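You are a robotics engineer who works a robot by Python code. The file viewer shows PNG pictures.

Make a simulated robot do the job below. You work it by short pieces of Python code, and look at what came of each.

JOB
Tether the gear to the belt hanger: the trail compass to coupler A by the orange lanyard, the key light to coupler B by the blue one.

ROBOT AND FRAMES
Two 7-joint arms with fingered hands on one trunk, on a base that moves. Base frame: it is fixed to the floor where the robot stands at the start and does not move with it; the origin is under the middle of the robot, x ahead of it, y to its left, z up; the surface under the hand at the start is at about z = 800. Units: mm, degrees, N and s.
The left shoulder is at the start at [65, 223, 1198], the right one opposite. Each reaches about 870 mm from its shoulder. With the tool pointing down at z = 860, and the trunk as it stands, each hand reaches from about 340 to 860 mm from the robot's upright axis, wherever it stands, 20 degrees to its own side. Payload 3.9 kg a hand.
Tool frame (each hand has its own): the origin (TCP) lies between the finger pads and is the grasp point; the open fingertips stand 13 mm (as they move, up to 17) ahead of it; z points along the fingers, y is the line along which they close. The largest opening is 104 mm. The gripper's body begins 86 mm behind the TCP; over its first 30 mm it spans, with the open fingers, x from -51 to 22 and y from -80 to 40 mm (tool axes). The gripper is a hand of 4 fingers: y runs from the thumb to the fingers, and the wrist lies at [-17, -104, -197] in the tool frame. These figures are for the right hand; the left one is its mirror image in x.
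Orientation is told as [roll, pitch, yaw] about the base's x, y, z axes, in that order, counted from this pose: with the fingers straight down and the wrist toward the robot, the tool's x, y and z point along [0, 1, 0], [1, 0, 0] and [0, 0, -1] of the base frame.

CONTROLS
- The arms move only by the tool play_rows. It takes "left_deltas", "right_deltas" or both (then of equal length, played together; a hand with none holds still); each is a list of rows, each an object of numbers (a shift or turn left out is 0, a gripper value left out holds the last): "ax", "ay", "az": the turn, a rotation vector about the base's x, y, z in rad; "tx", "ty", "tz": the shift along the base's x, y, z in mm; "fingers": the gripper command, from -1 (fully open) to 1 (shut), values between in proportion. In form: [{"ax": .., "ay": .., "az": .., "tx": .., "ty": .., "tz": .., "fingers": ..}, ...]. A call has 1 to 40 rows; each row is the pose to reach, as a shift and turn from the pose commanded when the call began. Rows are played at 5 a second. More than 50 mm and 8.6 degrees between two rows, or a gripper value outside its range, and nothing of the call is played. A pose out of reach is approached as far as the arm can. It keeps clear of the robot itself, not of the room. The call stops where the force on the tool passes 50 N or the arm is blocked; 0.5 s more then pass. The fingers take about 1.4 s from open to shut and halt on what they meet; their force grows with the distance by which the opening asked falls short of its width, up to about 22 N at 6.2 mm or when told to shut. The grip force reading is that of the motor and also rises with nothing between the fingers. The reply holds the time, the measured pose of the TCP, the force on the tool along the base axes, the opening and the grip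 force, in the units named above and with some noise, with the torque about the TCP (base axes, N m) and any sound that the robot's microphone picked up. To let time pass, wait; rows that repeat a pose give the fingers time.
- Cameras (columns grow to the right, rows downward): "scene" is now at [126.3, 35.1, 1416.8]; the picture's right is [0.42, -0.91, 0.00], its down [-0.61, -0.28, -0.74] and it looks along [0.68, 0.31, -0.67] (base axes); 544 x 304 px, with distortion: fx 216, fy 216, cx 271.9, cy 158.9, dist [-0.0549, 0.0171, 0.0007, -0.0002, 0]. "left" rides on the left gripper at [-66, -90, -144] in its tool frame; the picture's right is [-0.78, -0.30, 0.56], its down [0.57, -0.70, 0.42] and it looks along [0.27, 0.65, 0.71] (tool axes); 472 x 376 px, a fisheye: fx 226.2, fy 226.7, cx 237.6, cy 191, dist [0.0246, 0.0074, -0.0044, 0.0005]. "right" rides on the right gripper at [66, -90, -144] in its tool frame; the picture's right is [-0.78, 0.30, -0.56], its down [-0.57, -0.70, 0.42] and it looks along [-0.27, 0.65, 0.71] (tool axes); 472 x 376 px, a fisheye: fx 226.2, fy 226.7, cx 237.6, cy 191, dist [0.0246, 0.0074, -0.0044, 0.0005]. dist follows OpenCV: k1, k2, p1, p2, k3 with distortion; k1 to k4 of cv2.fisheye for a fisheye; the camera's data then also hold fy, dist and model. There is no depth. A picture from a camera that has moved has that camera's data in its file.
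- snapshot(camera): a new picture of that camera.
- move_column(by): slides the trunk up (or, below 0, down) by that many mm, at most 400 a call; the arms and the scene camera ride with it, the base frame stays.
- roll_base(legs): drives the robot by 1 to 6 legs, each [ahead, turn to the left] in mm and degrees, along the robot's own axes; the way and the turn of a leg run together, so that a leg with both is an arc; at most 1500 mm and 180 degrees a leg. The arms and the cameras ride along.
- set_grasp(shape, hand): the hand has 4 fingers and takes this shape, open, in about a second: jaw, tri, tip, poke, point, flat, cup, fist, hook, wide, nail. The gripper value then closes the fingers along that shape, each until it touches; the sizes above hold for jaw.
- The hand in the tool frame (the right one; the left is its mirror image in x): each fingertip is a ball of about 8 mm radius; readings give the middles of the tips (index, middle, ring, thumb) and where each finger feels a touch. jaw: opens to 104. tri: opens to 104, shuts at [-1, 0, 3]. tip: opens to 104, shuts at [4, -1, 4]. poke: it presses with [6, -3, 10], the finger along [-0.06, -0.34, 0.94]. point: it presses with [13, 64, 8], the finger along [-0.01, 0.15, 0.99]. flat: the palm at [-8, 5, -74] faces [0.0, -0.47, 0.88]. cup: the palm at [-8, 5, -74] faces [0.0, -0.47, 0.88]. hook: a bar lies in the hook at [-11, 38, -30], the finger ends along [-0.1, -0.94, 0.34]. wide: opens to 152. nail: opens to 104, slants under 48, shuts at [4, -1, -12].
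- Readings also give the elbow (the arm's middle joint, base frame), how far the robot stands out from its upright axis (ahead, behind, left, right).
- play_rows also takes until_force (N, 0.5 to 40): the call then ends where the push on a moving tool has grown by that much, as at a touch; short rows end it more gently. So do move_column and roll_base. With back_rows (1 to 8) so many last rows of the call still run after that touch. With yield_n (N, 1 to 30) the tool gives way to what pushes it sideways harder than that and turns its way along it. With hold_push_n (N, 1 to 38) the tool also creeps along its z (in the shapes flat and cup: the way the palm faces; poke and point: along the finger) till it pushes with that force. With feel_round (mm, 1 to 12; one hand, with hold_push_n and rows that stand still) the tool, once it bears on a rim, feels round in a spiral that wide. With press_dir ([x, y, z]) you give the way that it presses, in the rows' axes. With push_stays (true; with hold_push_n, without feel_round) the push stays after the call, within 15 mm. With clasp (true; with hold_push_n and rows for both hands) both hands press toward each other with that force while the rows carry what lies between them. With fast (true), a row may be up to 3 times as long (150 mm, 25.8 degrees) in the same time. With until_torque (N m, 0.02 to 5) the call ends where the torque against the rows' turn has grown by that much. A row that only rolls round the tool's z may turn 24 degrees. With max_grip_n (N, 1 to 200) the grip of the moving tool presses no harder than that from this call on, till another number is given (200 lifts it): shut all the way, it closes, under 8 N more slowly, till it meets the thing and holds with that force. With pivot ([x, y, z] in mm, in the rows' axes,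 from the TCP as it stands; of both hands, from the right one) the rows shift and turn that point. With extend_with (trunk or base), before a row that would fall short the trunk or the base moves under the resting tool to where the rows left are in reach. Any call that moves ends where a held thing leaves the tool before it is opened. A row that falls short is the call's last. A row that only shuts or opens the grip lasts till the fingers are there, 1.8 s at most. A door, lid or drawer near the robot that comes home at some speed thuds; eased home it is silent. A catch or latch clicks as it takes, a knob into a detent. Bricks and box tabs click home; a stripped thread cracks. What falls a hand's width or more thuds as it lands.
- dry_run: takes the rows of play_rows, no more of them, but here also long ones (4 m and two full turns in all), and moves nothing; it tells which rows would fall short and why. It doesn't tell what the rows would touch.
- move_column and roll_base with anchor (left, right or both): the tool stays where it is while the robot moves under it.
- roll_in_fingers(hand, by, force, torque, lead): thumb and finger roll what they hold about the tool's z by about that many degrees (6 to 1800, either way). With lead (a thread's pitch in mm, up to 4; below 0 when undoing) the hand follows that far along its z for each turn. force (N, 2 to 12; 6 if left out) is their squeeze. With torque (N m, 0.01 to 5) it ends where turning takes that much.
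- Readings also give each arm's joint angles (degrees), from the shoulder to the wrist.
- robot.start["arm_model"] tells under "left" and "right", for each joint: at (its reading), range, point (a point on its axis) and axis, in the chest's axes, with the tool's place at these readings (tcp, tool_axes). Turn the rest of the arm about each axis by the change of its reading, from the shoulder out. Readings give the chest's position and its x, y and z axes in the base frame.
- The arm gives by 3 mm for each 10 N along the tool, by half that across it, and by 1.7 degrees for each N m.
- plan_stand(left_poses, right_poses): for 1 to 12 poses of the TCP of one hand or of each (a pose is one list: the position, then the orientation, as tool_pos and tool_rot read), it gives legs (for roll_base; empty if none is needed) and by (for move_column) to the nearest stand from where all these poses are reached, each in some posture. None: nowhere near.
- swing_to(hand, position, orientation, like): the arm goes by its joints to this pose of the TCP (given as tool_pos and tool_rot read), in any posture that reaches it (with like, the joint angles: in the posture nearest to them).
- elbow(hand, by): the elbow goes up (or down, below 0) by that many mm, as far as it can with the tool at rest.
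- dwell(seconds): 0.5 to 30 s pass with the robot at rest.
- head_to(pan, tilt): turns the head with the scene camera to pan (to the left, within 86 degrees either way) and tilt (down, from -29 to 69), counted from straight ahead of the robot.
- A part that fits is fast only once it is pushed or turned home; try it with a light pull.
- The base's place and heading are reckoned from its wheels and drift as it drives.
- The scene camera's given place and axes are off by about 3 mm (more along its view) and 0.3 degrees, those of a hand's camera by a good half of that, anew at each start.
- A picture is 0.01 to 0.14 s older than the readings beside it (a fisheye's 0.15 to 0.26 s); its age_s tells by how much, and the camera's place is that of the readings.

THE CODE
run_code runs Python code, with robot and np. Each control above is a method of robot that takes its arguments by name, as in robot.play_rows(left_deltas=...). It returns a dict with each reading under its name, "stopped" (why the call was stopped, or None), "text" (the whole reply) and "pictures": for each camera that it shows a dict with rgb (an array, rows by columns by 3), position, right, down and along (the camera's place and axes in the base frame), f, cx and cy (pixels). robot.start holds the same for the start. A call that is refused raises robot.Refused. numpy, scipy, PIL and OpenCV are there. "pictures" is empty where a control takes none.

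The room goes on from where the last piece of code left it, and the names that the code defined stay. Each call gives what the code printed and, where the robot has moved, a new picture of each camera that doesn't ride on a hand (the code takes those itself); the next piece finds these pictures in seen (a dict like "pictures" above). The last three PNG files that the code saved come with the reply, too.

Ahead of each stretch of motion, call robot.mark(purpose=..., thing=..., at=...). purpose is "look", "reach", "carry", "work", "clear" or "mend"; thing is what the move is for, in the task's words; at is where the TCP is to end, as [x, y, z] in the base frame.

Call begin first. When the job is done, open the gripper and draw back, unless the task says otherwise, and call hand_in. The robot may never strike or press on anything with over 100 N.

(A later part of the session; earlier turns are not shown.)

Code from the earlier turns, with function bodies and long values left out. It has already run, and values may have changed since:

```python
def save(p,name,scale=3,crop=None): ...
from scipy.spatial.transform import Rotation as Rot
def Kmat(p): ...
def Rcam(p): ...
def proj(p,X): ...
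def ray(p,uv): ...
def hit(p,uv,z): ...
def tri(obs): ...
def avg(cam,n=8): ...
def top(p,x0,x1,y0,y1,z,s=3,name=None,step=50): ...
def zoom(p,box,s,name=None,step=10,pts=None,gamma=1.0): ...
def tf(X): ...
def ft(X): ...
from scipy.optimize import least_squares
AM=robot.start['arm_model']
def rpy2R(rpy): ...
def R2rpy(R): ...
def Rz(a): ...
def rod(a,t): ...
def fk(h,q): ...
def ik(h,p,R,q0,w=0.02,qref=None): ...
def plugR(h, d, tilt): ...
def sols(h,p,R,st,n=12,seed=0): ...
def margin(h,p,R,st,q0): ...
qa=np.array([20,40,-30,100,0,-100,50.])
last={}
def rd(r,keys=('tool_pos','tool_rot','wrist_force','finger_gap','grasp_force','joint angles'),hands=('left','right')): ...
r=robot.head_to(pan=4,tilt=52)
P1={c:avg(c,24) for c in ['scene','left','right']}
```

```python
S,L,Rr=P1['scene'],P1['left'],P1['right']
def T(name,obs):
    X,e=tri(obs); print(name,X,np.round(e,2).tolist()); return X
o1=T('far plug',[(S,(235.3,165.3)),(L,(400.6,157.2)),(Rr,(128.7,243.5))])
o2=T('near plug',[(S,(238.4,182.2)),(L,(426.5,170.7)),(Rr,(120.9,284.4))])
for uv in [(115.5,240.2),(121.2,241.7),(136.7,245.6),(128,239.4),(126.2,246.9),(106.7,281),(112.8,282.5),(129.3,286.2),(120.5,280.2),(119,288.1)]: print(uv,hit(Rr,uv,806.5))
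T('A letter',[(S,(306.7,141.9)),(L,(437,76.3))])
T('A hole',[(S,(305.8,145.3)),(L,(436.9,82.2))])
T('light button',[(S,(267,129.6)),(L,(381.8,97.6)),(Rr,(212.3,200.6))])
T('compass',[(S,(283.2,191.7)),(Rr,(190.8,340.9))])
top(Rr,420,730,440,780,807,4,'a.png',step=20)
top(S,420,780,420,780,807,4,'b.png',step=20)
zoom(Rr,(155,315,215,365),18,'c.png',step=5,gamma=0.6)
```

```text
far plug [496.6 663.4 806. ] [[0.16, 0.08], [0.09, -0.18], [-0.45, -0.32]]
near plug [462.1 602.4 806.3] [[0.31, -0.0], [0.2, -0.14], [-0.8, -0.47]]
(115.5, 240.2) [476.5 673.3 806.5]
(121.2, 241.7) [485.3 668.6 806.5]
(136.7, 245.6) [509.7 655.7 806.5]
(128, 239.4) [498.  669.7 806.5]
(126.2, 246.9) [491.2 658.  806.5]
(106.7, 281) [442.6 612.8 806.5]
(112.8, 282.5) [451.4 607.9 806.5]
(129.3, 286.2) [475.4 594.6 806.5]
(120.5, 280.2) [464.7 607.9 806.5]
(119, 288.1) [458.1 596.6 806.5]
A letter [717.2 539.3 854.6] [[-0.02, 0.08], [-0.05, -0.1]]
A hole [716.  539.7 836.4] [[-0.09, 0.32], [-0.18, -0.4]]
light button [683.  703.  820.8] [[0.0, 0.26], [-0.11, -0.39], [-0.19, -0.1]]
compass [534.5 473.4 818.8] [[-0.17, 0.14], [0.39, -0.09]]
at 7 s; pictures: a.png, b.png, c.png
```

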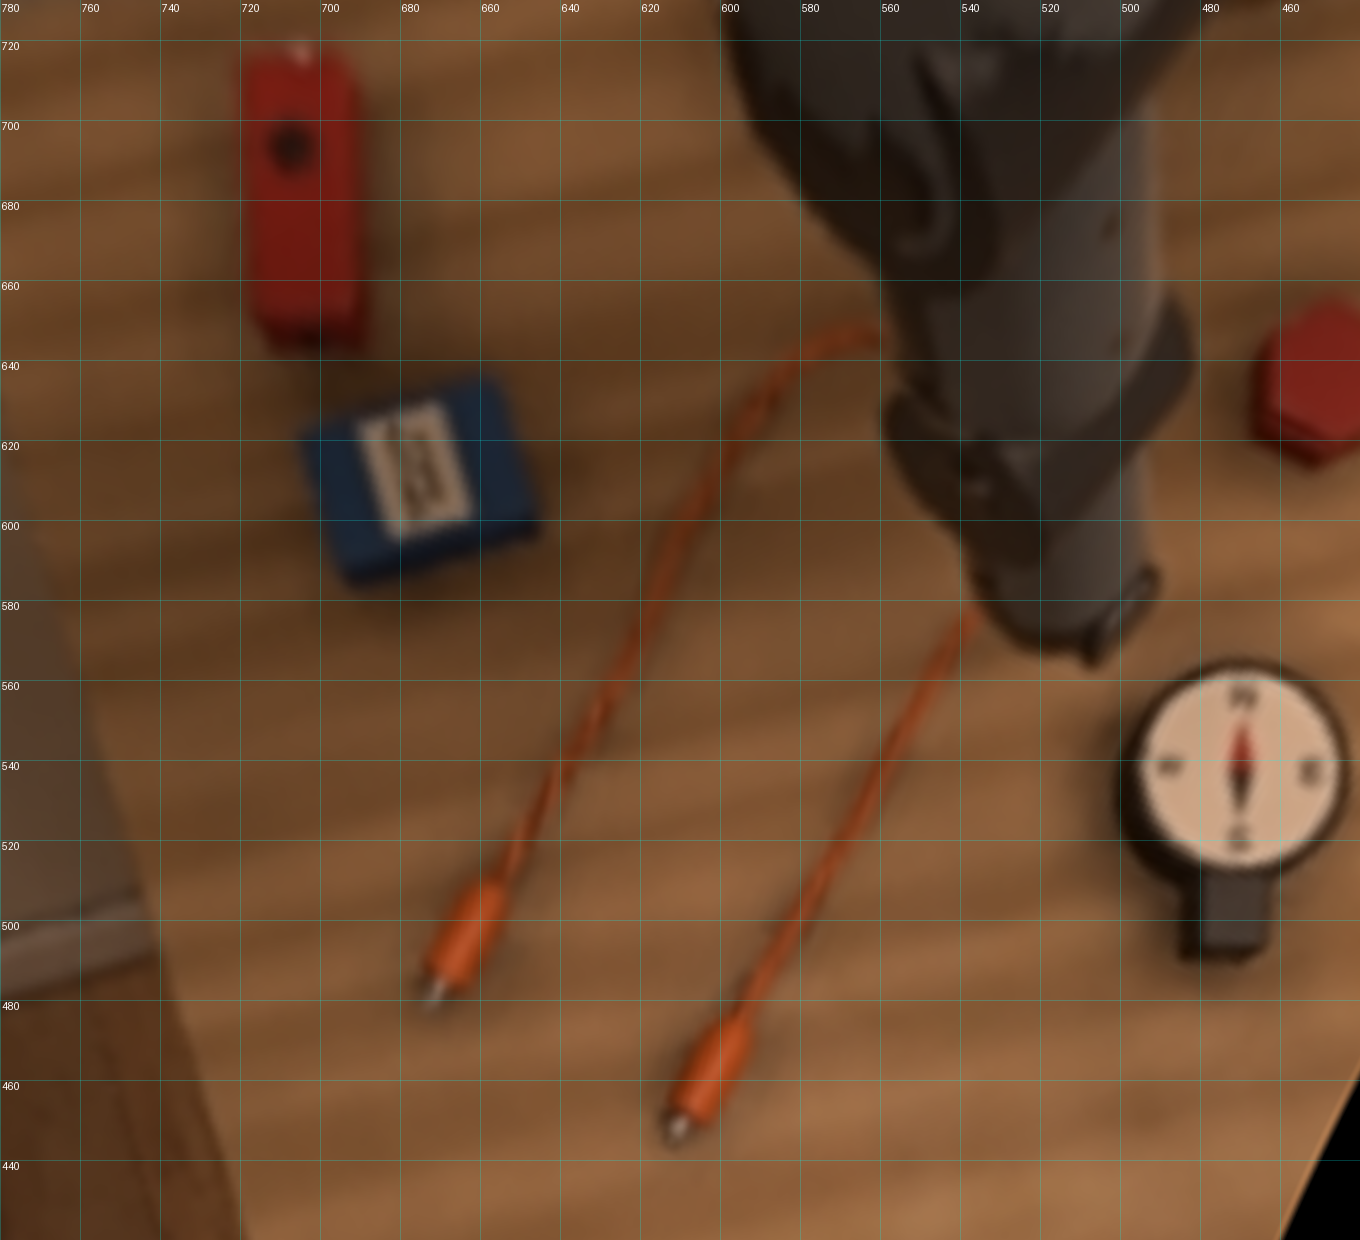

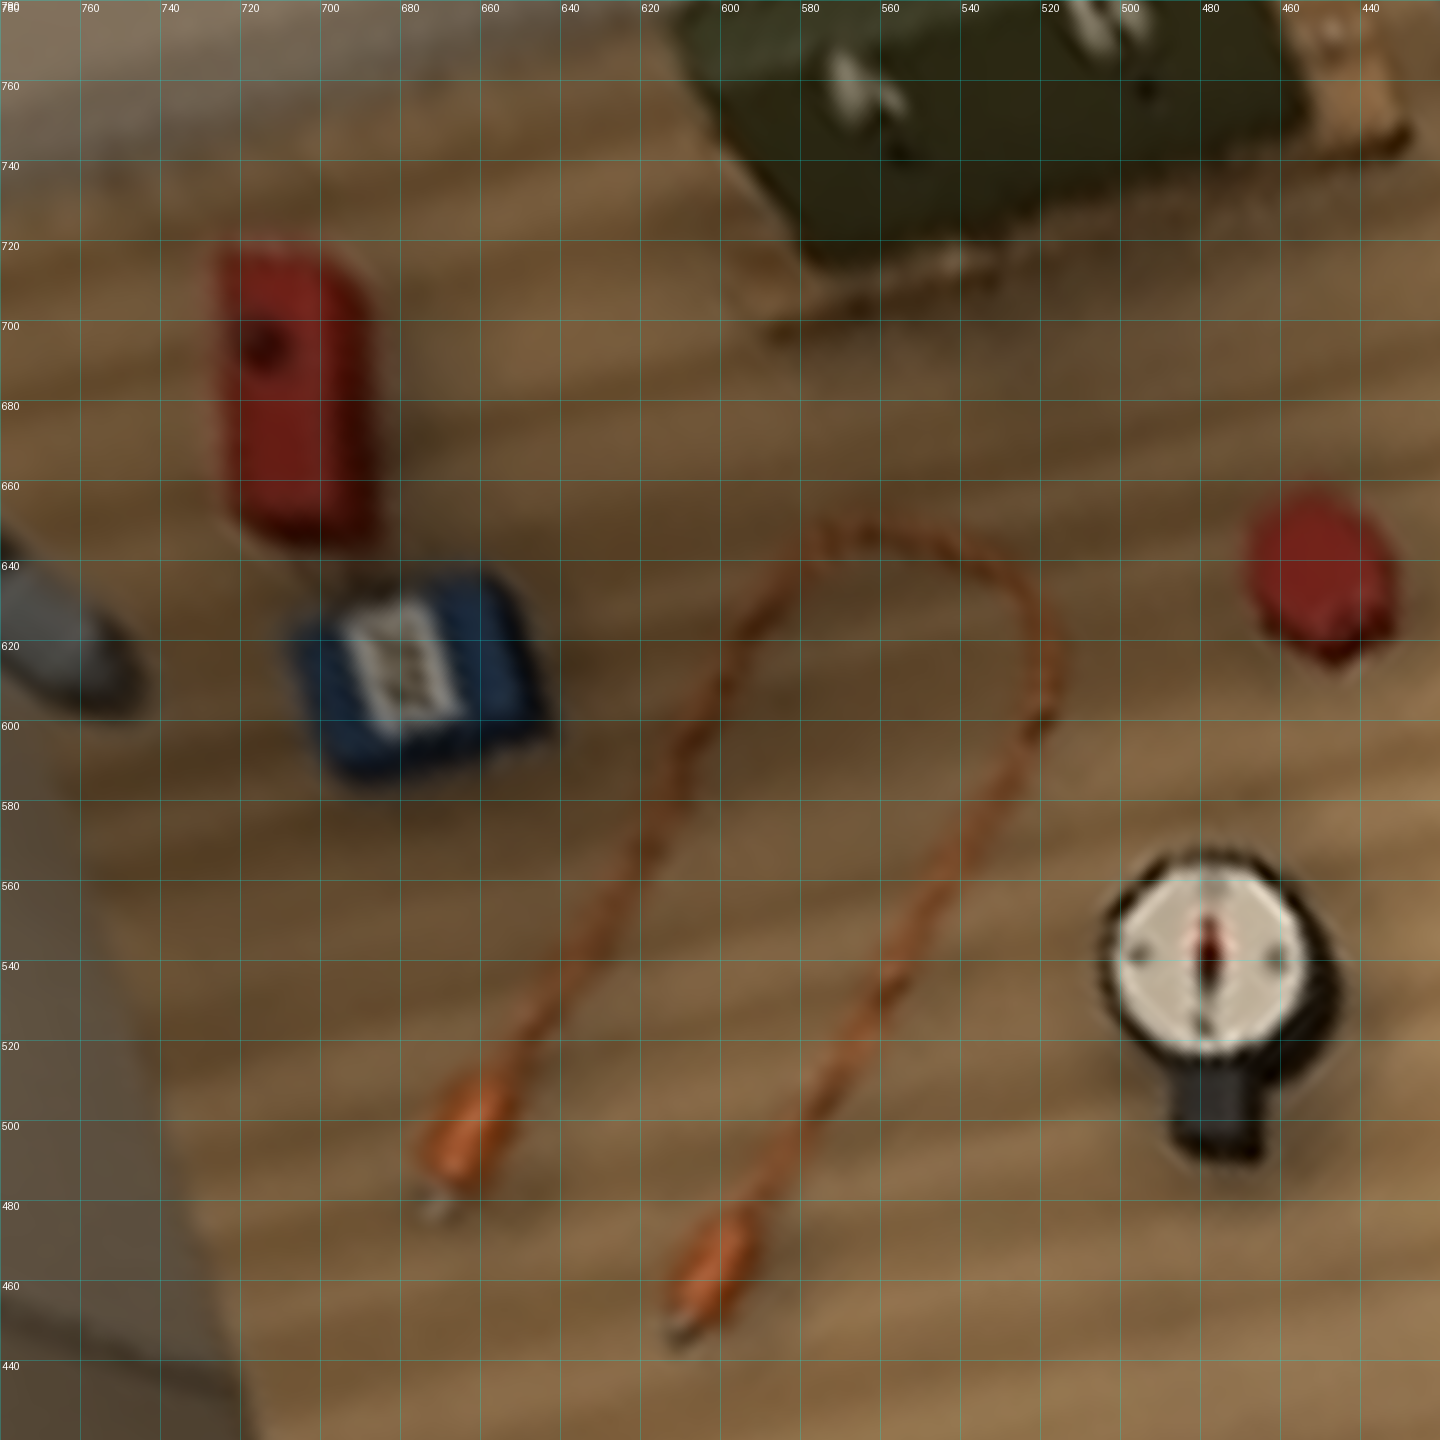

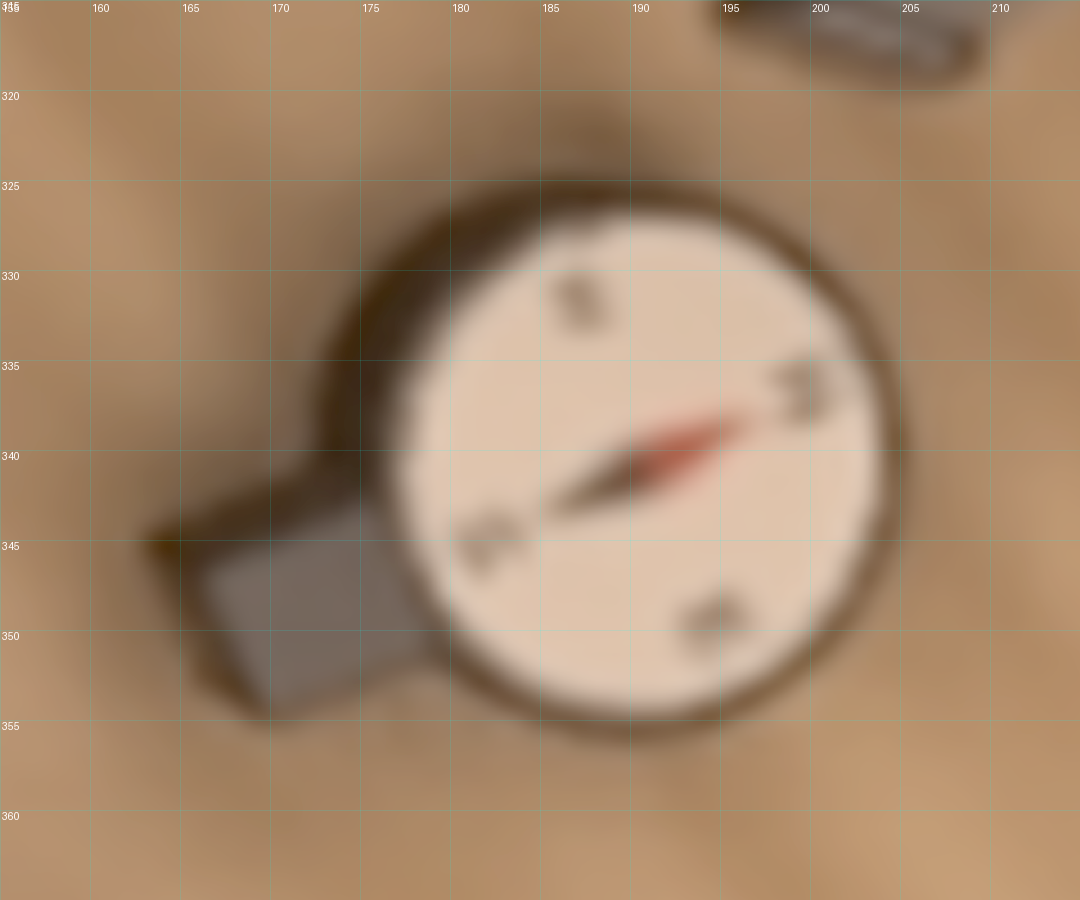

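```python
def mir(h): return np.array([1,1,1.]) if h=='right' else np.array([-1,1,1.])
def unit(v): v=np.array(v,float); return v/np.linalg.norm(v)
def hd(a): return np.array([np.cos(np.radians(a)),np.sin(np.radians(a)),0])
UP=np.array([0,0,1.])
# pinch model for the plug (right-hand figures)
IDX=np.array([7.6,14,5.]); THB=np.array([0,-15,4.])
def pinchR(h,d,tilt,idx=None,thb=None):
    i=IDX*mir(h) if idx is None else np.array(idx); t=THB*mir(h) if thb is None else np.array(thb)
    y=unit(i-t); z=unit(UP-y*y[2]); x=np.cross(y,z); F=np.array([x,y,z]).T
    return plugR(h,d,tilt)@F.T,(i+t)/2
def chain(pts,rs,n=3):
    out=[]
    for a,b,ra,rb in zip(pts[:-1],pts[1:],rs[:-1],rs[1:]):
        for s in np.linspace(0,1,n,endpoint=False): out.append(np.r_[np.array(a)*(1-s)+np.array(b)*s,ra*(1-s)+rb*s])
    out.append(np.r_[pts[-1],rs[-1]]); return out
def handsph(h,shape,gap):
    y=gap/2+8; s=[]
    for k,(x0,x1) in enumerate([(12,7+gap/20),(-11,-11),(-35,-30-gap/20)]):
        if shape=='tip' and k>0: s+=chain([(x0,20,-85),(x0,32,-36),(x0,8,-20),(x1,-5,-47)],[13,11,10,8])
        else: s+=chain([(x0,20,-85),(x0,25+y*.4,-42),(x1,y,4)],[13,11,8])
    s+=chain([(0,-25,-95),(0,-25-y*.35,-50),(0,-y,3)],[22,15,8.5])
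    for x in (-35,-11,10): s+=chain([(x,20,-92),(x,-45,-122)],[16,17])
    s+=chain([(-17,-60,-138),(-17,-104,-197)],[42,55],2)
    s+=chain([(10,-85,-160),(70,-97,-152)],[18,22],2)
    s=np.array(s); s[:,:3]*=mir(h); return s
def world(s,p,R): w=s.copy(); w[:,:3]=s[:,:3]@R.T+p; return w
def sdist(a,b): return (np.linalg.norm(a[:,None,:3]-b[None,:,:3],axis=2)-a[:,None,3]-b[None,:,3]).min()
def segclear(a,b,s):
    v=b-a; t=np.clip((s[:,:3]-a)@v/(v@v),0,1); return (np.linalg.norm(s[:,:3]-(a+t[:,None]*v),axis=1)-s[:,3]).min()
CAM={'right':np.array([66,-90,-144.]),'left':np.array([-66,-90,-144.])}
CAX={'right':np.array([[-0.78,0.30,-0.56],[-0.57,-0.70,0.42],[-0.27,0.65,0.71]]),'left':np.array([[-0.78,-0.30,0.56],[0.57,-0.70,0.42],[0.27,0.65,0.71]])}
def vcam(h,p,R):
    c=dict(P1[h]); c['position']=p+R@CAM[h]; c['right'],c['down'],c['along']=CAX[h]@R.T; return c
def chest(): return np.array(last['chest position']),np.array(last['chest axes']).T
def ikw(h,p,R,q0,w=0.02):
    c,A=chest(); return ik(h,A.T@(np.array(p)-c),A.T@R,np.array(q0,float),w)
def marg(h,p,R,q0):
    c,A=chest(); return margin(h,p,R,(c[0],c[1],np.degrees(np.arctan2(A[1,0],A[0,0])),c[2]),np.array(q0,float))
HA=np.array([716,540,836.]); DH=16.7
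RL,pc=pinchR('left',DH,45); pL=HA-26*hd(DH)-RL@pc
SL=world(handsph('left','tip',13),pL,RL)
print('left at A',pL,R2rpy(RL),marg('left',pL,RL,[45,31,-55,88,77,-42,-84]))
Rp,pc=pinchR('left',152,45); pp=np.array([497,662.7,808.5])-Rp@pc
print('left pick',pp,R2rpy(Rp))
for q0 in ([17,-3,-28,78,-47,-96,36],[77,5,-105,60,47,-90,80]): print(marg('left',pp,Rp,q0))
print('lowest',np.sort((world(handsph('left','tip',22),pp,Rp)@[0,0,1,-1]))[:8], 'cam',pp+Rp@CAM['left'])
rng=np.random.default_rng(0); cand=[]
sr=handsph('right','jaw',75); D=hd(DH); V=hd(DH+90)
for i in range(60000):
    az=rng.uniform(45,65); el=rng.uniform(12,30); dist=rng.uniform(150,260)
    c=HA+dist*(np.cos(np.radians(el))*(-np.cos(np.radians(az))*D-np.sin(np.radians(az))*V)+np.sin(np.radians(el))*UP)
    R=rpy2R([0,0,0]); R=Rz(rng.uniform(-20,130))@Rot.from_rotvec(np.r_[rng.uniform(-70,70,2),0],degrees=True).as_matrix()@R
    p=c-R@CAM['right']; w=world(sr,p,R)
    if (w[:,2]-w[:,3]).min()<850: continue
    if ((w[:,:3]-HA)@D+w[:,3]).max()>60: continue
    dd=(w[:,:3]-HA)@D+w[:,3]; vv=(w[:,:3]-HA)@V+w[:,3]
    if np.any((dd>-15)&(vv>-115)&(w[:,2]-w[:,3]<888)): continue
    uv=proj(vcam('right',p,R),HA)[0]
    if not(30<uv[1]<340 and np.hypot(uv[0]-238,uv[1]-191)<195): continue
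    if sdist(w,SL)<35: continue
    if segclear(HA,c+unit(HA-c)*40,w)<12: continue
    cl=segclear(HA-3*D,c,SL)
    if cl<5: continue
    cand.append((dist,az,el,cl,p,R,uv))
cand.sort(key=lambda c:c[0]); print(len(cand))
for c in cand[:25]:
    q,e,m=marg('right',c[4],c[5],[60,20,-70,90,-110,60,-100]); q2,e2,m2=marg('right',c[4],c[5],[40,20,-60,100,30,-50,20])
    print(np.round(c[:4]),c[4],R2rpy(c[5]),c[6],'|',q,round(e),round(m),'|',q2,round(e2),round(m2))
```

```text
left at A [690.5 533.  841.9] [ 43.8 -11.7 -64.1] (array([ 38.1,  32.4, -53.6,  93.7,  71.9, -28.8, -74.2]), np.float64(0.0011860608844166285), np.float64(50.33271637477402))
left pick [497.1 661.9 814.4] [ 43.8 -11.7  71.2]
(array([  23.3,   -7. ,  -29.7,   63.8,  -56. , -100.4,   50.9]), np.float64(0.04018458493834989), np.float64(14.552460011648847))
(array([  88.8,   18.9, -124.3,   85.5,   66.9,  -97.7,  111.9]), np.float64(0.029797326644283393), np.float64(17.28348709227801))
lowest [799.9 801.9 809.4 811.7 818.8 821.6 827.6 828.3] cam [604.4 519.9 853.2]
177
[168.  56.  17.   5.] [755.7 532.6 949.1] [-61.8 -51.3 127.3] [ 73.8 248.4] | [  23.9   50.6  -34.    88.9 -164.   -22.4 -172. ] 14 0 | [ 12.6  35.8 -34.   96.3  22.6  17.6 -20.1] 0 48
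[169.  52.  29.   8.] [728.4 567.8 960.2] [-56.6 -41.5 130.1] [ 69.  285.6] | [  36.4   54.8  -46.    91.8 -162.7  -14.  -172. ] 0 0 | [ 20.3  38.2 -38.7  93.4  -4.4  11.7   8. ] 0 51
[182.  64.  30.  11.] [734.1 557.8 962.3] [-61.2 -30.6 137.6] [ 66.4 234.2] | [  46.6   61.9  -57.1   92.8 -164.   -15.9 -172. ] 0 0 | [ 27.2  49.4 -47.6  95.7   3.2  12.7   0.8] 0 48
[182.  59.  22.   8.] [748.4 538.8 943.1] [-49.6 -47.9 124.1] [ 91.9 259.8] | [  33.8   57.3  -46.9   88.3 -154.8  -21.3 -171.5] 0 1 | [ 17.   40.4 -37.1  93.    4.   16.    7.6] 0 51
[185.  55.  24.   7.] [734.1 539.4 961.1] [-60.6 -41.8 130.6] [ 73.1 259.2] | [  30.6   57.6  -41.2   95.5 -164.   -15.3 -172. ] 8 0 | [ 13.9  37.2 -33.5  96.1  -8.6  13.8   6.6] 0 48
[185.  55.  24.   7.] [726.3 543.4 958.4] [-60.3 -39.8 132.6] [ 78.9 264.6] | [  33.3   58.6  -44.5   95.5 -164.   -15.6 -172. ] 6 0 | [ 16.1  40.4 -37.   97.   -4.2  13.4   4. ] 0 47
[188.  56.  24.   7.] [735.5 531.7 976.7] [-68.1 -40.  133.5] [ 51.1 244.3] | [  30.8   60.7  -40.2   98.1 -164.   -15.  -172. ] 23 0 | [ 11.2  35.4 -30.9  98.8  -8.2  13.7  -1.2] 0 45
[191.  57.  29.   9.] [751.5 533.1 982.2] [-69.3 -29.9 127.4] [ 46.  193.3] | [  39.2   65.9  -46.3  102.6 -164.    -1.1 -172. ] 33 0 | [ 12.3  34.6 -29.   98.3 -32.3   5.3  14.4] 0 46
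[192.  63.  22.   9.] [750.9 523.6 965.9] [-64.9 -41.6 133.9] [ 63.  227.4] | [  29.9   59.9  -40.6   93.9 -164.   -20.5 -172. ] 11 0 | [ 13.4  40.  -32.9  95.8  -2.7  18.    0.7] 0 48
[196.  57.  26.   8.] [759.6 518.7 970.3] [-61.  -40.6 122. ] [ 56.3 217.4] | [  25.8   59.3  -34.4  100.1 -164.    -6.5 -172. ] 17 0 | [  8.9  31.9 -25.9  98.  -23.8   8.1  14.9] 0 46
[196.  60.  21.   8.] [742.1 522.4 955.4] [-59.8 -43.  131.5] [ 81.7 243.7] | [  28.    58.7  -39.9   94.6 -164.   -19.6 -172. ] 2 0 | [ 13.1  40.7 -33.9  96.1  -3.9  17.4   5.4] 0 48
[197.  47.  28.   5.] [750.  525.5 955.9] [-58.6 -29.  112.6] [ 82.7 205.5] | [  34.2   61.7  -41.7  106.3 -164.    14.8 -172. ] 25 0 | [ 17.4  44.2 -39.4 100.3 -47.7 -12.5  45.3] 0 44
[198.  49.  27.   6.] [729.9 530.  979.4] [-71.2 -26.1 125.4] [ 57.1 205.4] | [  42.    68.   -49.   108.6 -164.     7.7 -172. ] 44 0 | [ 10.1  33.7 -29.1 100.6 -51.8   1.5  27.9] 0 43
[201.  51.  25.   6.] [769.8 494.7 978.8] [-73.8 -23.6 110.2] [ 69.9 126.6] | [  39.2   70.5  -43.8  113.3 -164.    25.  -172. ] 61 0 | [ 11.6  41.3 -34.3 102.7 -62.8 -19.6  41.5] 0 41
[202.  49.  25.   6.] [738.  520.8 968.4] [-39.9 -61.7 111.3] [ 87.7 314.7] | [  19.2   51.   -31.3   94.  -154.   -20.7 -169.8] 0 2 | [  7.6  31.6 -28.   99.3   5.3  15.1   8.6] 0 45
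[203.  56.  16.   5.] [753.7 497.5 949.8] [-49.7 -61.7 118.7] [ 83.6 268.4] | [  16.    50.5  -29.8   90.7 -156.8  -28.  -172. ] 0 0 | [  6.8  36.5 -30.3  98.2  18.9  22.3  -5.6] 0 46
[203.  60.  29.  10.] [746.5 529.8 975.5] [-69.1 -20.3 129.3] [ 70.9 175.4] | [  50.8   70.4  -59.   104.9 -164.     2.7 -172. ] 29 0 | [ 17.5  45.7 -37.5 101.5 -26.8  -0.   12.1] 0 42
[203.  62.  16.   7.] [735.3 498.3 975.9] [-76.4 -45.5 144.6] [ 53.9 242.7] | [  23.7   60.3  -35.8   93.8 -164.   -32.2 -172. ] 25 0 | [  8.5  39.9 -31.3  97.2   3.2  29.4  -8.6] 0 47
[204.  53.  24.   6.] [760.1 494.4 985. ] [-73.9 -31.3 117.2] [ 50.7 158.3] | [  28.4   68.6  -34.4  111.4 -164.    10.6 -172. ] 59 0 | [  1.4  21.  -19.8 103.  -45.5   1.4  10.1] 0 41
[205.  60.  20.   7.] [741.3 513.4 958.5] [-41.9 -62.8 122.8] [ 95.7 302.9] | [  32.9   59.5  -50.3   84.6 -145.5  -37.8 -165.9] 0 6 | [ 15.2  44.  -38.1  93.5  16.9  29.    9.7] 0 51
[207.  57.  17.   5.] [739.2 498.5 963.1] [-71.8 -36.7 130.6] [ 74.7 208.5] | [  25.8   65.7  -37.1  103.2 -164.   -11.7 -172. ] 42 0 | [  3.1  31.3 -25.4 101.4 -17.1  13.8  -3.2] 0 43
[209.  58.  14.   5.] [741.8 484.9 969.5] [-75.6 -46.6 135.6] [ 58.5 225.3] | [  17.    59.7  -29.1   98.7 -164.   -24.4 -172. ] 39 0 | [  1.8  32.3 -25.6 101.   -0.   22.7 -13. ] 0 43
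[210.  53.  21.   5.] [766.8 476.5 978.9] [-73.3 -33.4 113.5] [ 58.  145.8] | [  22.    68.   -28.6  112.7 -164.    11.3 -172. ] 63 0 | [ -2.1  16.5 -17.5 104.6 -40.8   1.3   2.3] 0 39
[210.  53.  25.   7.] [749.8 503.5 983. ] [-65.3 -39.6 121.6] [ 49.4 214.8] | [  22.4   62.2  -30.7  106.2 -164.    -2.5 -172. ] 29 0 | [  4.2  28.1 -21.9 101.6 -36.2   7.6  19.6] 0 42
[210.  59.  22.   7.] [740.7 507.  971.6] [-69.  -33.2 130.7] [ 69.  206.4] | [  31.1   67.4  -41.4  103.9 -164.    -8.7 -172. ] 31 0 | [  7.2  36.7 -27.9 101.5 -21.9  10.8   6.2] 0 42
at 7 s; pictures: none, as the robot has not moved
```

```python
from scipy.spatial.transform import Slerp
from scipy.interpolate import PchipInterpolator
def pose(h): return np.array(last[h+'_tool_pos'],float),rpy2R(last[h+'_tool_rot'])
def gap2f(g): return float(np.clip(1-2*g/104,-1,1))
def row(p0,R0_,p,R,f=None):
    a=Rot.from_matrix(R@R0_.T).as_rotvec(); t=np.array(p)-p0
    r=dict(ax=float(a[0]),ay=float(a[1]),az=float(a[2]),tx=float(t[0]),ty=float(t[1]),tz=float(t[2]))
    if f is not None: r['fingers']=float(f)
    return r
def path(start,wps,n=None,vm=36,wm=6.5):
    # smooth path through waypoints (p,R); eased at both ends
    ps=[np.array(start[0],float)]+[np.array(w[0],float) for w in wps]; Rs=Rot.from_matrix([start[1]]+[w[1] for w in wps])
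    seg=[max(np.linalg.norm(ps[i+1]-ps[i])/vm,np.degrees((Rs[i+1]*Rs[i].inv()).magnitude())/wm,1e-3) for i in range(len(wps))]
    s=np.r_[0,np.cumsum(seg)]
    if n is None: n=int(np.ceil(s[-1]+2))
    k=np.arange(1,n+1); w=np.minimum(np.minimum(k,n+1-k)/3.,1); u=np.minimum(np.cumsum(w)/w.sum()*s[-1],s[-1])
    P_=PchipInterpolator(s,np.array(ps))(u); R_=Slerp(s,Rs)(u).as_matrix()
    return list(zip(P_,R_))
def rows(start,pl,f0=None,f1=None,span=(0,1)):
    n=len(pl); out=[]
    for i,(p,R) in enumerate(pl):
        f=None
        if f1 is not None: f=f1 if f0 is None else f0+(f1-f0)*np.clip(((i+1)/n-span[0])/(span[1]-span[0]),0,1)
        out.append(row(start[0],start[1],p,R,f))
    return out
def dry(**k):
    try: r=robot.dry_run(**k); print(r['text'])
    except robot.Refused as e: print('refused',e)
TILT=43
Rp,pc=pinchR('left',152,TILT); G1=np.array([497,662.7,808.5]); pp=G1-Rp@pc
sL=pose('left'); sR=pose('right')
RL,_=pinchR('left',DH,TILT); pL=HA-45*hd(DH)-RL@pc
Rm,_=pinchR('left',85,TILT)
wl=[(pp+[-70,30,140],Slerp([0,1],Rot.from_matrix([sL[1],Rp]))(0.8).as_matrix()),(pp+45*UP,Rp),(pp,Rp),(pp+70*UP,Rp),((pp+pL)/2+70*UP,Rm),(pL,RL),(pL+30*hd(DH),RL)]
dry(left_deltas=[row(*sL,p,R) for p,R in wl])
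RW=rpy2R([-52,-42,112]); W0=np.array([790,360,1000.]); W1=np.array([758,470,955.])
Rc=rpy2R([0,0,89])
wr=[(W0,RW),(W1,RW),(np.array([540,460,900]),Rc),(np.array([534,473,812]),Rc)]
dry(right_deltas=[row(*sR,p,R) for p,R in wr])
print(proj(vcam('right',W0,RW),HA),proj(vcam('right',W1,RW),HA),vcam('right',W1,RW)['position'])
print(robot.dry_run(right_deltas=[row(*sR,p,R) for p,R in wr]).keys())
```

```text
left hand would fall short: row 1, 2, 3, 4, 5, 6, 7 (row 1: the arm would meet the other arm; short by 106.0 mm and 15.0 degrees; another posture of the arm reaches the last pose; with extend_with the robot looks for a place from which the rows are in reach)
left fingertips at the last pose, as now bent (base frame): [[721.0, 479.0, 844.0], [677.0, 535.0, 882.0], [681.0, 546.0, 901.0], [676.0, 588.0, 830.0]]
right hand would fall short: row 2 (row 2: joint 5, 7 at its end (1 is at the shoulder); short by 12.0 mm and 1.0 degrees; another posture of the arm reaches the last pose; with extend_with the robot looks for a place from which the rows are in reach)
right fingertips at the last pose, as now bent (base frame): [[523.0, 532.0, 810.0], [546.0, 532.0, 809.0], [570.0, 532.0, 813.0], [533.0, 412.0, 812.0]]
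[[ 69.5 163.5]] [[ 88.  204.8]] [649.4 327.5 922. ]
dict_keys(['stopped', 'text', 'right hand would fall short', 'right fingertips at the last pose, as now bent (base frame)', 'pictures'])
at 7 s; pictures: scene
```

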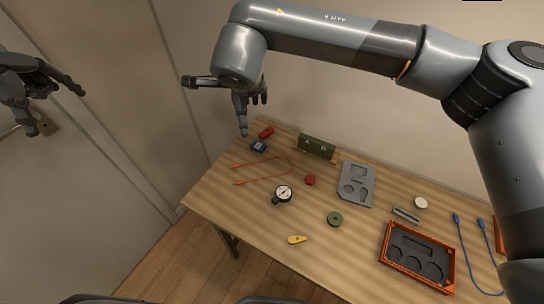

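```python
def fkw(h,q):
    c,A=chest(); p,R,pts,ax=fk(h,q); return c+A@p,A@R,pts@A.T+c
def armsph(h,q):
    p,R,pts=fkw(h,q); return np.array(chain([pts[1],pts[3],pts[5]],[60,58,45],6))
WALL=HA@hd(DH)+90
def chk(h,shape,gap,pl):
    s=handsph(h,shape,gap); zs=[];us=[]
    for p,R in pl:
        w=world(s,p,R); zs.append((w[:,2]-w[:,3]).min()); us.append(WALL-(w[:,:3]@hd(DH)+w[:,3]).max())
    print(h,'lowest',np.round(zs).astype(int).tolist(),'\n  wall gap',np.round(us).astype(int).tolist())
W0=ft([0,0,0])+hd(DH)*790+hd(DH+90)*90+UP*985; print(W0)
W1=hd(DH)*825+hd(DH+90)*225+UP*955; print(W1)
q0=np.array(last['right_joint angles'])
for W in (W0,W1):
    q,e,m=marg('right',W,RW,[10,35,-32,97,-8,14,0]); print(q,e,m,fkw('right',q)[2][3],proj(vcam('right',W,RW),HA),vcam('right',W,RW)['position'])
    chk('right','jaw',104,[(W,RW)])
    w=world(handsph('right','jaw',104),W,RW); print('to left at A',sdist(w,SL),'sight',segclear(HA-3*D,vcam('right',W,RW)['position'],SL),np.linalg.norm(HA-vcam('right',W,RW)['position']))
qW,e,m=marg('right',W0,RW,[25,45,-45,105,-8,14,0])
pl=[fkw('right',q0+(qW-q0)*s)[:2] for s in np.linspace(0,1,12)]
chk('right','jaw',104,pl); print(np.array([p for p,R in pl]))
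qp=marg('left',pp,Rp,[77,5,-105,60,47,-90,80])[0]; qp2=marg('left',pp,Rp,[17,-3,-28,78,-47,-96,36])[0]
for q in (qp,qp2): print(q,fkw('left',q)[2][[3,5]],sdist(np.r_[armsph('left',q),world(handsph('left','tip',22),pp,Rp)],np.r_[armsph('right',qW),world(handsph('right','jaw',104),W0,RW)]))
```

```text
[730.8 313.2 985. ]
[725.5 452.6 955. ]
[-24.   19.2  10.8 118.  -72.1  38.1  62.6] 0.008461794678806984 26.03629235671272 [382.3 -83.1 940.3] [[ 99.8 186.7]] [622.2 170.7 952. ]
right lowest [927] 
  wall gap [111]
to left at A 157.99257603106676 sight 6.1786165648632725 398.2648641791078
[ -5.8  30.9 -17.3 107.3 -56.5   9.5  48.3] 0.0011112543672255149 36.68502046945153 [484.7 -52.3 943.3] [[104.2 224. ]] [616.9 310.1 922. ]
right lowest [897] 
  wall gap [76]
to left at A 46.31348379097065 sight 3.6878748652171343 264.7082036781163
right lowest [1037, 992, 974, 979, 1001, 1027, 1033, 1035, 986, 950, 930, 927] 
  wall gap [175, 231, 265, 261, 227, 186, 161, 155, 144, 116, 111, 111]
[[ 528.2  602.6 1048.7]
 [ 468.6  605.5 1029.6]
 [ 425.3  607.1 1033.8]
 [ 405.4  608.3 1052.8]
 [ 411.4  607.5 1076.1]
 [ 441.1  601.7 1094.5]
 [ 488.5  587.  1101.5]
 [ 545.8  560.1 1094.4]
 [ 604.6  518.9 1074.5]
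 [ 657.9  462.9 1045.7]
 [ 700.8  393.4 1013.8]
 [ 730.8  313.2  985. ]]
[  88.7   20.6 -123.3   87.3   65.6  -97.1  113.1] [[ 329.9  589.2 1192.4]
 [ 567.3  497.9  948.5]] 144.34708844942082
[  22.6   -6.6  -29.7   65.8  -55.  -100.    51.1] [[230.5 431.7 941.7]
 [567.2 497.9 948.5]] 144.34708844942082
at 7 s; pictures: none, as the robot has not moved
```

```python
def family(h,p,R,n=40,seed=1):
    rng=np.random.default_rng(seed); lo,hi=np.array(AM[h]['range']).T; out=[]
    for i in range(n):
        q,e=ikw(h,p,R,lo+(hi-lo)*rng.uniform(.1,.9,7),w=0.005)
        if e<1 and not any(np.abs(q-o).max()<10 for o in out): out.append(q)
    return out
def jlen(h,qa,qb):
    pl=[fkw(h,qa+(qb-qa)*s)[:2] for s in np.linspace(0,1,15)]
    return sum(np.linalg.norm(a[0]-b[0]) for a,b in zip(pl[:-1],pl[1:])),sum(np.degrees(Rot.from_matrix(a[1]@b[1].T).magnitude()) for a,b in zip(pl[:-1],pl[1:])),pl
for W in (W0,W0*0.5+W1*0.5):
  for q in sorted(family('right',W,RW,60),key=lambda q:jlen('right',q0,q)[0])[:12]:
    l,a,pl=jlen('right',q0,q); print(q,round(l),round(a),fkw('right',q)[2][3])
  print()
```

```text
[  70.6  104.9 -115.9  120.  -101.3  -49.8  146. ] 444 303 [ 616.3 -118.6 1271.6]
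[  46.4  105.5  -89.8  120.5 -101.5  -47.7  146.5] 446 302 [ 611.6 -126.6 1263.5]
[  29.8  105.4  -72.   120.3 -101.6  -46.4  146.9] 453 302 [ 608.5 -131.5 1258.3]
[ -31.    70.7   10.1  124.8 -161.   -14.4 -169. ] 459 113 [ 519.8 -195.4 1117.9]
[ -27.1   88.    -3.9  118.8 -120.8  -28.8  158. ] 533 307 [ 565.1 -178.9 1184.7]
[-28.3  40.2  -0.6 121.4 -39.2  19.7  39.9] 610 289 [ 431.2 -153.   995.5]
[-25.6  25.9   7.2 118.4 -64.4  32.1  58.5] 622 290 [ 397.1 -108.5  955.2]
[-29.1  45.2  -3.3 123.8 -25.2  15.8  27.8] 628 289 [ 443.2 -165.4 1011.8]
[-30.4  51.4  -5.7 128.4  -0.3  11.3   5.4] 684 288 [ 458.3 -178.9 1034.4]
[-20.8   7.5  17.  117.7 -82.6  48.8  66.2] 693 290 [360.  -32.9 921.2]
[  84.   107.  -131.4  140.9   93.1   49.4  -59.1] 757 285 [ 608.5 -124.2 1279.3]
[  8.5 107.1 -50.4 141.   97.5  45.8 -59.5] 787 285 [ 599.4 -138.8 1263.8]

[  73.3   90.1 -117.1  115.1  -87.6  -51.1  135.3] 372 300 [ 660.   -62.3 1248. ]
[ 48.5  92.1 -88.4 115.5 -91.8 -43.7 135.2] 375 300 [ 647.5  -89.5 1218.8]
[ 34.3  91.3 -71.9 115.3 -94.4 -39.5 135.6] 381 300 [ 639.3 -102.5 1201.5]
[   1.3   80.5  -30.7  114.6 -110.   -24.1  142. ] 414 302 [ 602.7 -136.5 1135.4]
[-16.6  26.1  -2.8 113.4 -69.2  23.5  59.5] 581 291 [431.5 -77.8 941.1]
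[-16.6  38.5 -11.6 116.5 -42.2  11.6  39.2] 591 290 [ 467.2 -112.   970.8]
[-16.1  16.    3.2 112.9 -80.7  32.7  64.6] 614 291 [403.2 -43.3 923.5]
[-16.6  43.  -15.5 120.4 -19.4   6.3  18.2] 651 289 [ 479.4 -122.9  983.7]
[-16.6  44.2 -16.3 122.4  -9.    4.4   8.2] 688 289 [ 482.3 -125.8  987.5]
[-13.   -4.   14.5 113.  -95.9  50.3  65.4] 714 291 [355.4  39.  909.3]
[-17.   45.4 -16.4 126.8  14.3   0.6 -14.4] 782 290 [ 484.6 -129.8  991.9]
[  -7.6  -20.    25.6  113.8 -106.1   64.2   62. ] 818 291 [329.2 114.1 920. ]
at 7 s; pictures: none, as the robot has not moved
```

```python
qW=ikw('right',W0,RW,[-28,40,-1,121,-39,20,40])[0]
l,a,pl=jlen('right',q0,qW); chk('right','jaw',104,pl)
robot.mark(purpose='look',thing='coupler A',at=W0.round().tolist())
r=robot.swing_to(hand='right',position=W0.tolist(),orientation=R2rpy(RW).tolist(),like=qW.tolist()); rd(r)
P2={c:avg(c,24) for c in ['right','scene']}
zoom(P2['right'],(0,0,472,376),3,'a.png',step=20,gamma=0.8)
u,v=proj(P2['right'],HA)[0]; zoom(P2['right'],(u-40,v-60,u+60,v+30),12,'b.png',step=5,gamma=0.6,pts=[HA])
sL=pose('left'); dry(left_deltas=[row(*sL,p,R) for p,R in wl[:4]])
```

```text
right lowest [1037, 993, 969, 962, 970, 989, 1013, 1019, 1024, 1008, 973, 946, 929, 923, 927] 
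  wall gap [175, 218, 251, 252, 238, 215, 183, 161, 151, 154, 152, 126, 114, 115, 111]
stopped: None t 10.8
  left {'tool_pos': [206.4, 789.2, 1146.4], 'tool_rot': [0.0, 0.0, 41.8], 'wrist_force': [0.1, 0.0, 0.4], 'finger_gap': 98.2, 'grasp_force': 0.0, 'joint angles': [-15.1, 70.8, 48.3, 129.3, 80.8, -92.7, 21.2]}
  right {'tool_pos': [731.0, 313.3, 984.2], 'tool_rot': [-51.7, -42.2, 111.8], 'wrist_force': [-0.1, 0.0, -0.1], 'finger_gap': 103.7, 'grasp_force': 0.1, 'joint angles': [-28.2, 40.7, -1.0, 121.6, -38.3, 19.2, 39.4]}
every row is in reach
left fingertips at the last pose, as now bent (base frame): [[522.0, 715.0, 887.0], [514.0, 644.0, 925.0], [504.0, 639.0, 943.0], [478.0, 606.0, 873.0]]
at 11 s; pictures: scene, a.png, b.png
```

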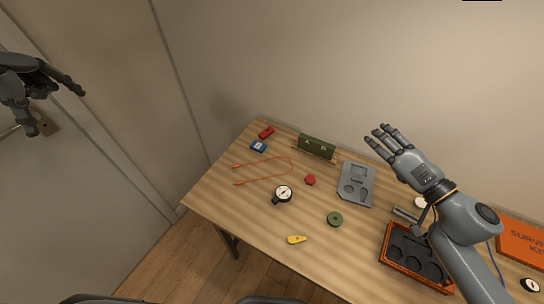

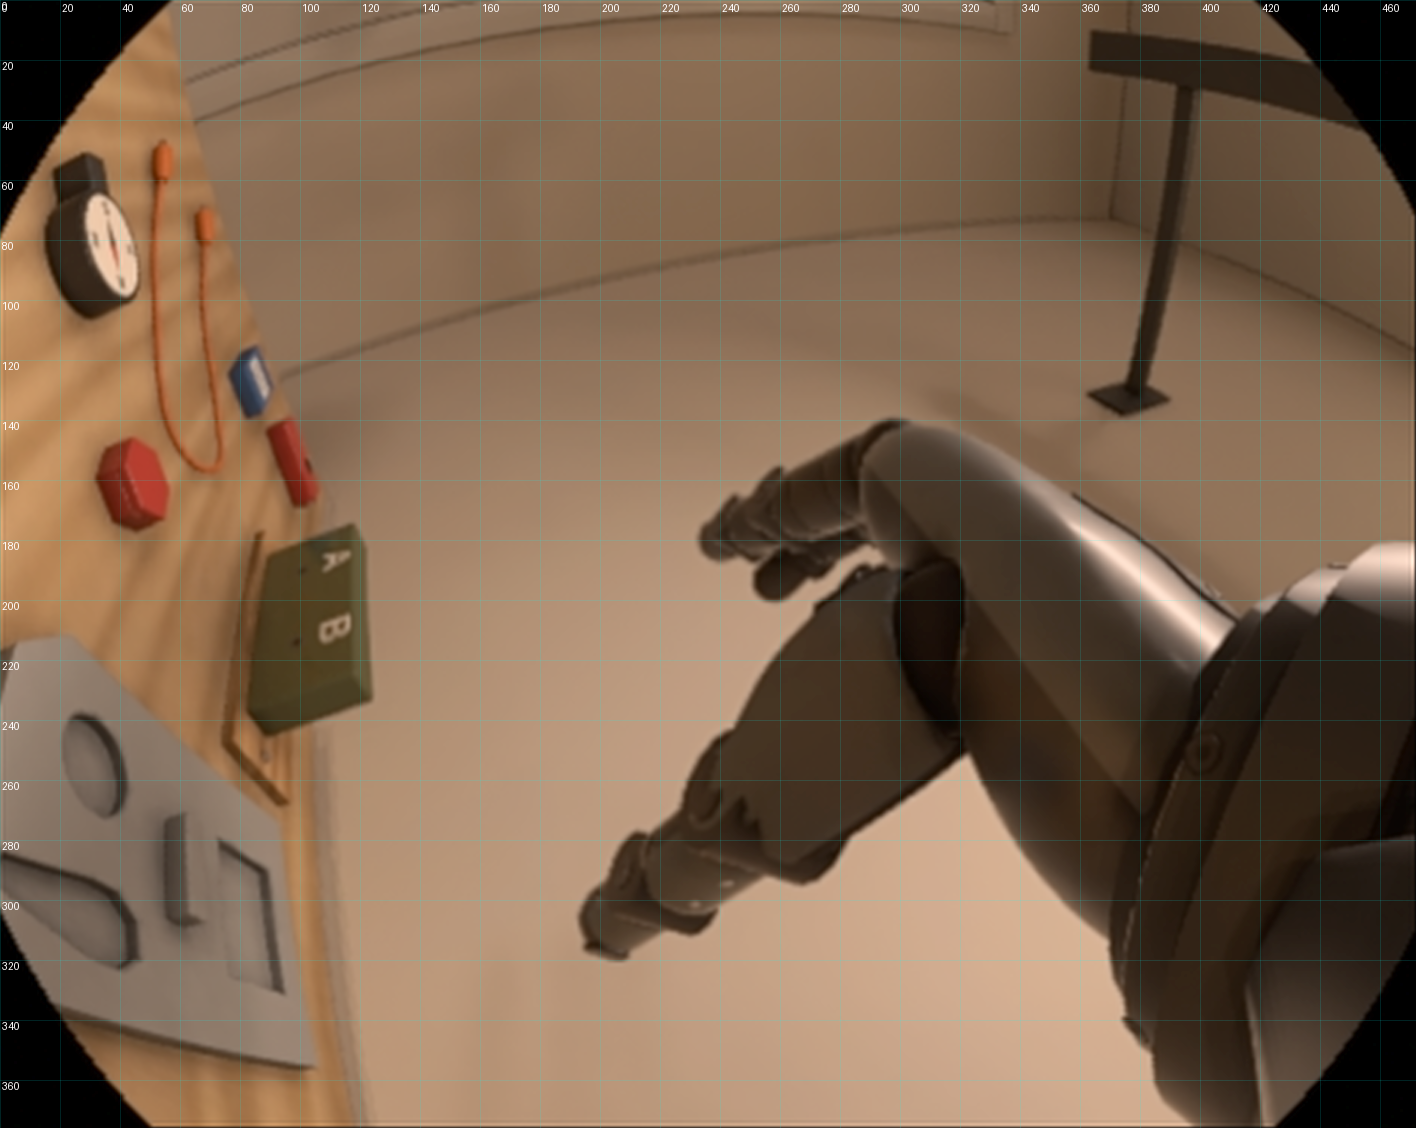

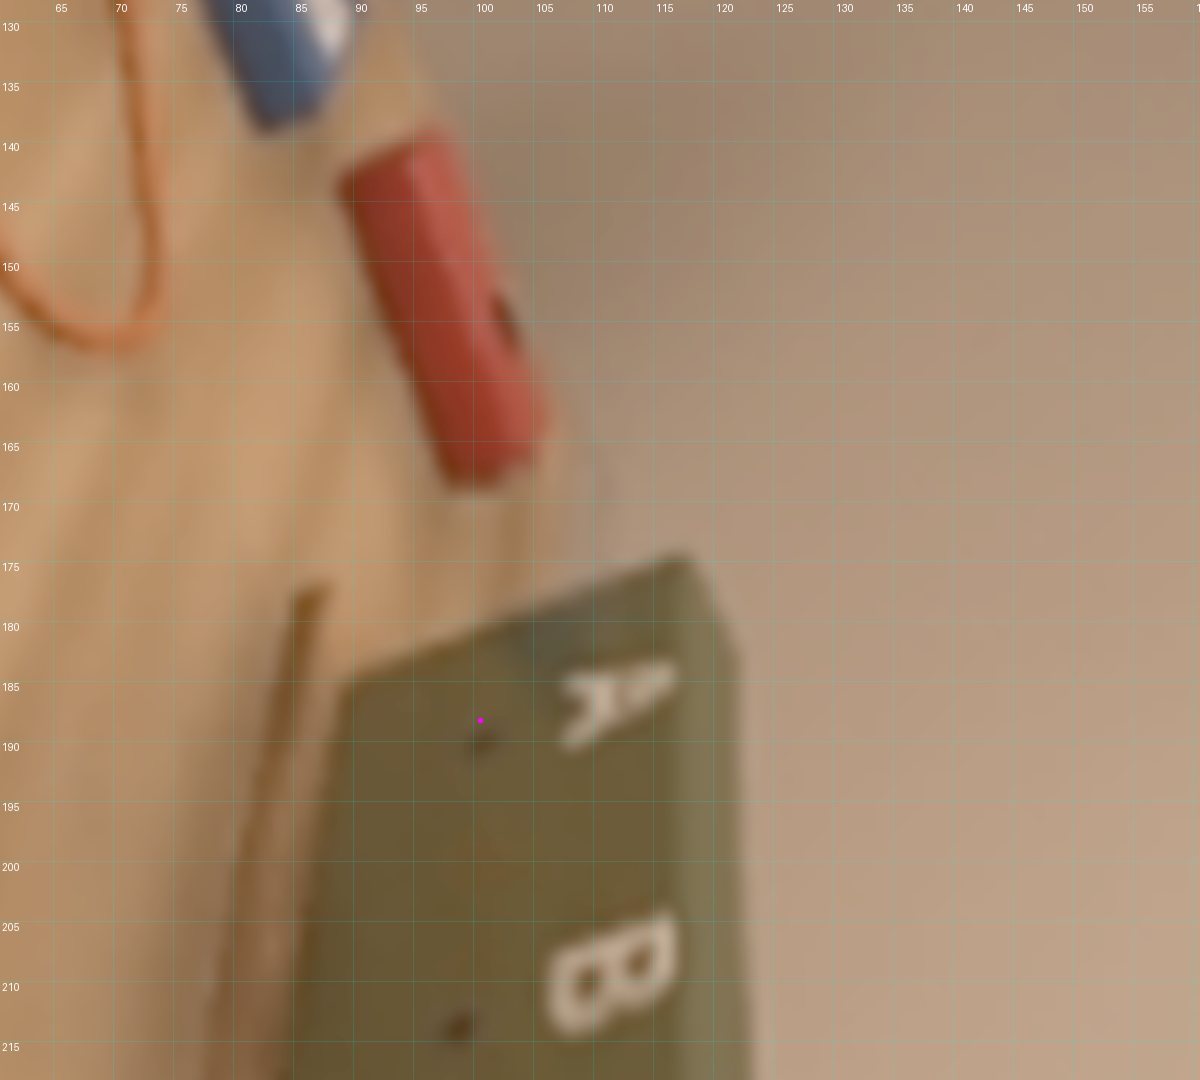

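```python
print('bracket',[P2['right']['position']+ray(P2['right'],uv)*(WALL-P2['right']['position']@D)/(ray(P2['right'],uv)@D) for uv in [(375,133)]])
dry(left_deltas=[row(*sL,p,R) for p,R in wl])
pl=path(sL,[wl[0],(pp+40*UP,Rp)]); chk('left','tip',60,pl); print(len(pl))
rw=rows(sL,pl,-1,gap2f(26),(0.1,0.8))
d_=robot.dry_run(left_deltas=rw); print(d_['text'])
if 'every row' in d_['text']:
    robot.mark(purpose='reach',thing='orange lanyard',at=pp.round().tolist())
    r=robot.play_rows(left_deltas=rw); rd(r,('tool_pos','tool_rot','wrist_force','finger_gap','fingertips','joint angles','elbow'),('left',))
    P3={c:avg(c,16) for c in ['left','right','scene']}
    zoom(P3['left'],(0,0,472,376),3,'a.png',step=20,gamma=0.8,pts=[G1-2*UP])
    zoom(P3['left'],(200,170,340,290),9,'b.png',step=5,gamma=0.7,pts=[G1-2*UP]+list(pose('left')[0]+np.array(last['left_fingertips'])@pose('left')[1].T))
```

```text
bracket [array([ 800.4,  571.9, 1519.7])]
every row is in reach
left fingertips at the last pose, as now bent (base frame): [[721.0, 479.0, 844.0], [677.0, 535.0, 882.0], [681.0, 546.0, 901.0], [676.0, 588.0, 830.0]]
left lowest [1129, 1117, 1098, 1078, 1058, 1037, 1015, 992, 969, 944, 919, 893, 865, 846, 836] 
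  wall gap [446, 431, 408, 386, 364, 344, 324, 302, 281, 260, 240, 222, 200, 186, 179]
15
left hand would fall short: row 9, 10, 11, 12, 13, 14, 15 (row 9: joint 1, 2 at its end (1 is at the shoulder); short by 11.0 mm and 2.0 degrees; another posture of the arm reaches the last pose; with extend_with the robot looks for a place from which the rows are in reach)
left fingertips at the last pose, as now bent (base frame): [[522.0, 715.0, 857.0], [514.0, 644.0, 895.0], [504.0, 639.0, 913.0], [478.0, 606.0, 843.0]]
at 11 s; pictures: scene
```

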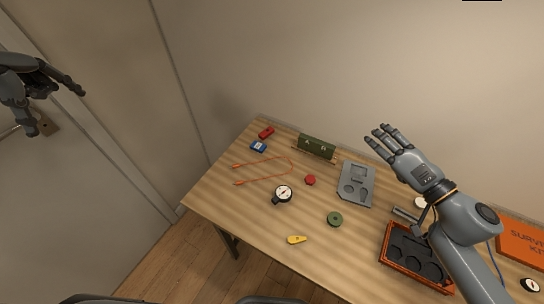

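```python
q0=np.array(last['left_joint angles']); pre=pp+55*UP
lo,hi=np.array(AM['left']['range']).T
for q in sorted(family('left',pre,Rp,80),key=lambda q:jlen('left',q0,q)[0])[:16]:
    l,a,pl=jlen('left',q0,q); print(q,round(l),round(a),fkw('left',q)[2][3],'margin',np.minimum(q-lo,hi-q).min().round())
def track(h,q,pl,w=0.02):
    out=[]
    for p,R in pl:
        q,e=ikw(h,p,R,q,w); out.append(np.r_[q,e])
    return np.array(out)
print(track('left',[80,30,-115,90,66,-100,110],path((pre,Rp),wl[2:],vm=60,wm=15)))
```

```text
[  79.7   31.  -104.8   93.7   51.  -112.   104.4] 535 119 [ 285.1  626.7 1169.2] margin 3.0
[  28.4    2.6  -39.3   75.6  -41.5 -111.5   49.2] 675 98 [227.6 479.6 952.2] margin 3.0
[  17.6  -17.8  -11.8   93.8  104.5   95.1 -161.6] 688 209 [239.6 381.8 943.8] margin 5.0
[  26.7    2.9  -26.    92.3  128.1  112.  -152.8] 741 222 [219.9 483.3 949.8] margin 3.0
[ 20.9 -14.8 -19.5  72.1 -68.2 -97.5  40.2] 784 103 [244.6 398.  946.4] margin 8.0
[ 103.2   20.4 -129.7   95.3   77.4  -91.5  114.6] 823 148 [ 342.   570.5 1264.9] margin 17.0
[  84.4   28.3  -98.7   76.  -130.7  107.5  -93.8] 1512 383 [ 304.5  614.4 1191.7] margin 7.0
[  92.5   25.  -110.5   74.4 -118.6  100.8  -89.5] 1585 380 [ 323.6  597.4 1223.5] margin 14.0
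[ 100.5   19.9 -123.    73.1 -106.    92.8  -86.5] 1667 377 [ 343.8  570.9 1252.6] margin 22.0
[ 106.2   14.8 -132.5   72.5  -95.9   86.1  -85.4] 1734 374 [ 358.6  544.8 1270.8] margin 15.0
[[  86.    25.6 -116.3   90.5   60.2 -103.1  110.3    0. ]
 [  83.6   23.3 -117.5   86.9   59.3 -101.5  110.7    0. ]
 [  90.1   29.6 -114.    96.1   62.  -105.8  109.1    0. ]
 [  93.2   33.  -117.4  104.7   53.9 -101.1  106.3    0. ]
 [  96.1   34.5 -121.3  111.    43.7  -94.8  102.9    0. ]
 [  98.6   35.2 -125.   114.5   33.2  -87.4   99.5    0. ]
 [ 100.7   36.1 -128.4  116.    22.   -78.5   96.6    0. ]
 [ 101.9   38.1 -131.8  115.9    9.1  -67.8   94.8    0. ]
 [ 101.1   40.  -134.2  113.2   -6.1  -56.3   95.2    0. ]
 [  97.8   41.4 -133.8  106.9  -24.1  -43.7   98.9    0. ]
 [  92.1   42.4 -128.3   96.5  -49.2  -28.8  110.1    0. ]
 [ 100.7   30.5 -137.4   82.6  -84.3  -30.   152.4    0. ]
 [ 102.8   22.8 -141.9   73.1  -95.9  -35.6  168.8    0. ]
 [ 102.5   19.4 -144.    68.9  -92.6  -36.8  169.     6.8]]
at 11 s; pictures: none, as the robot has not moved
```

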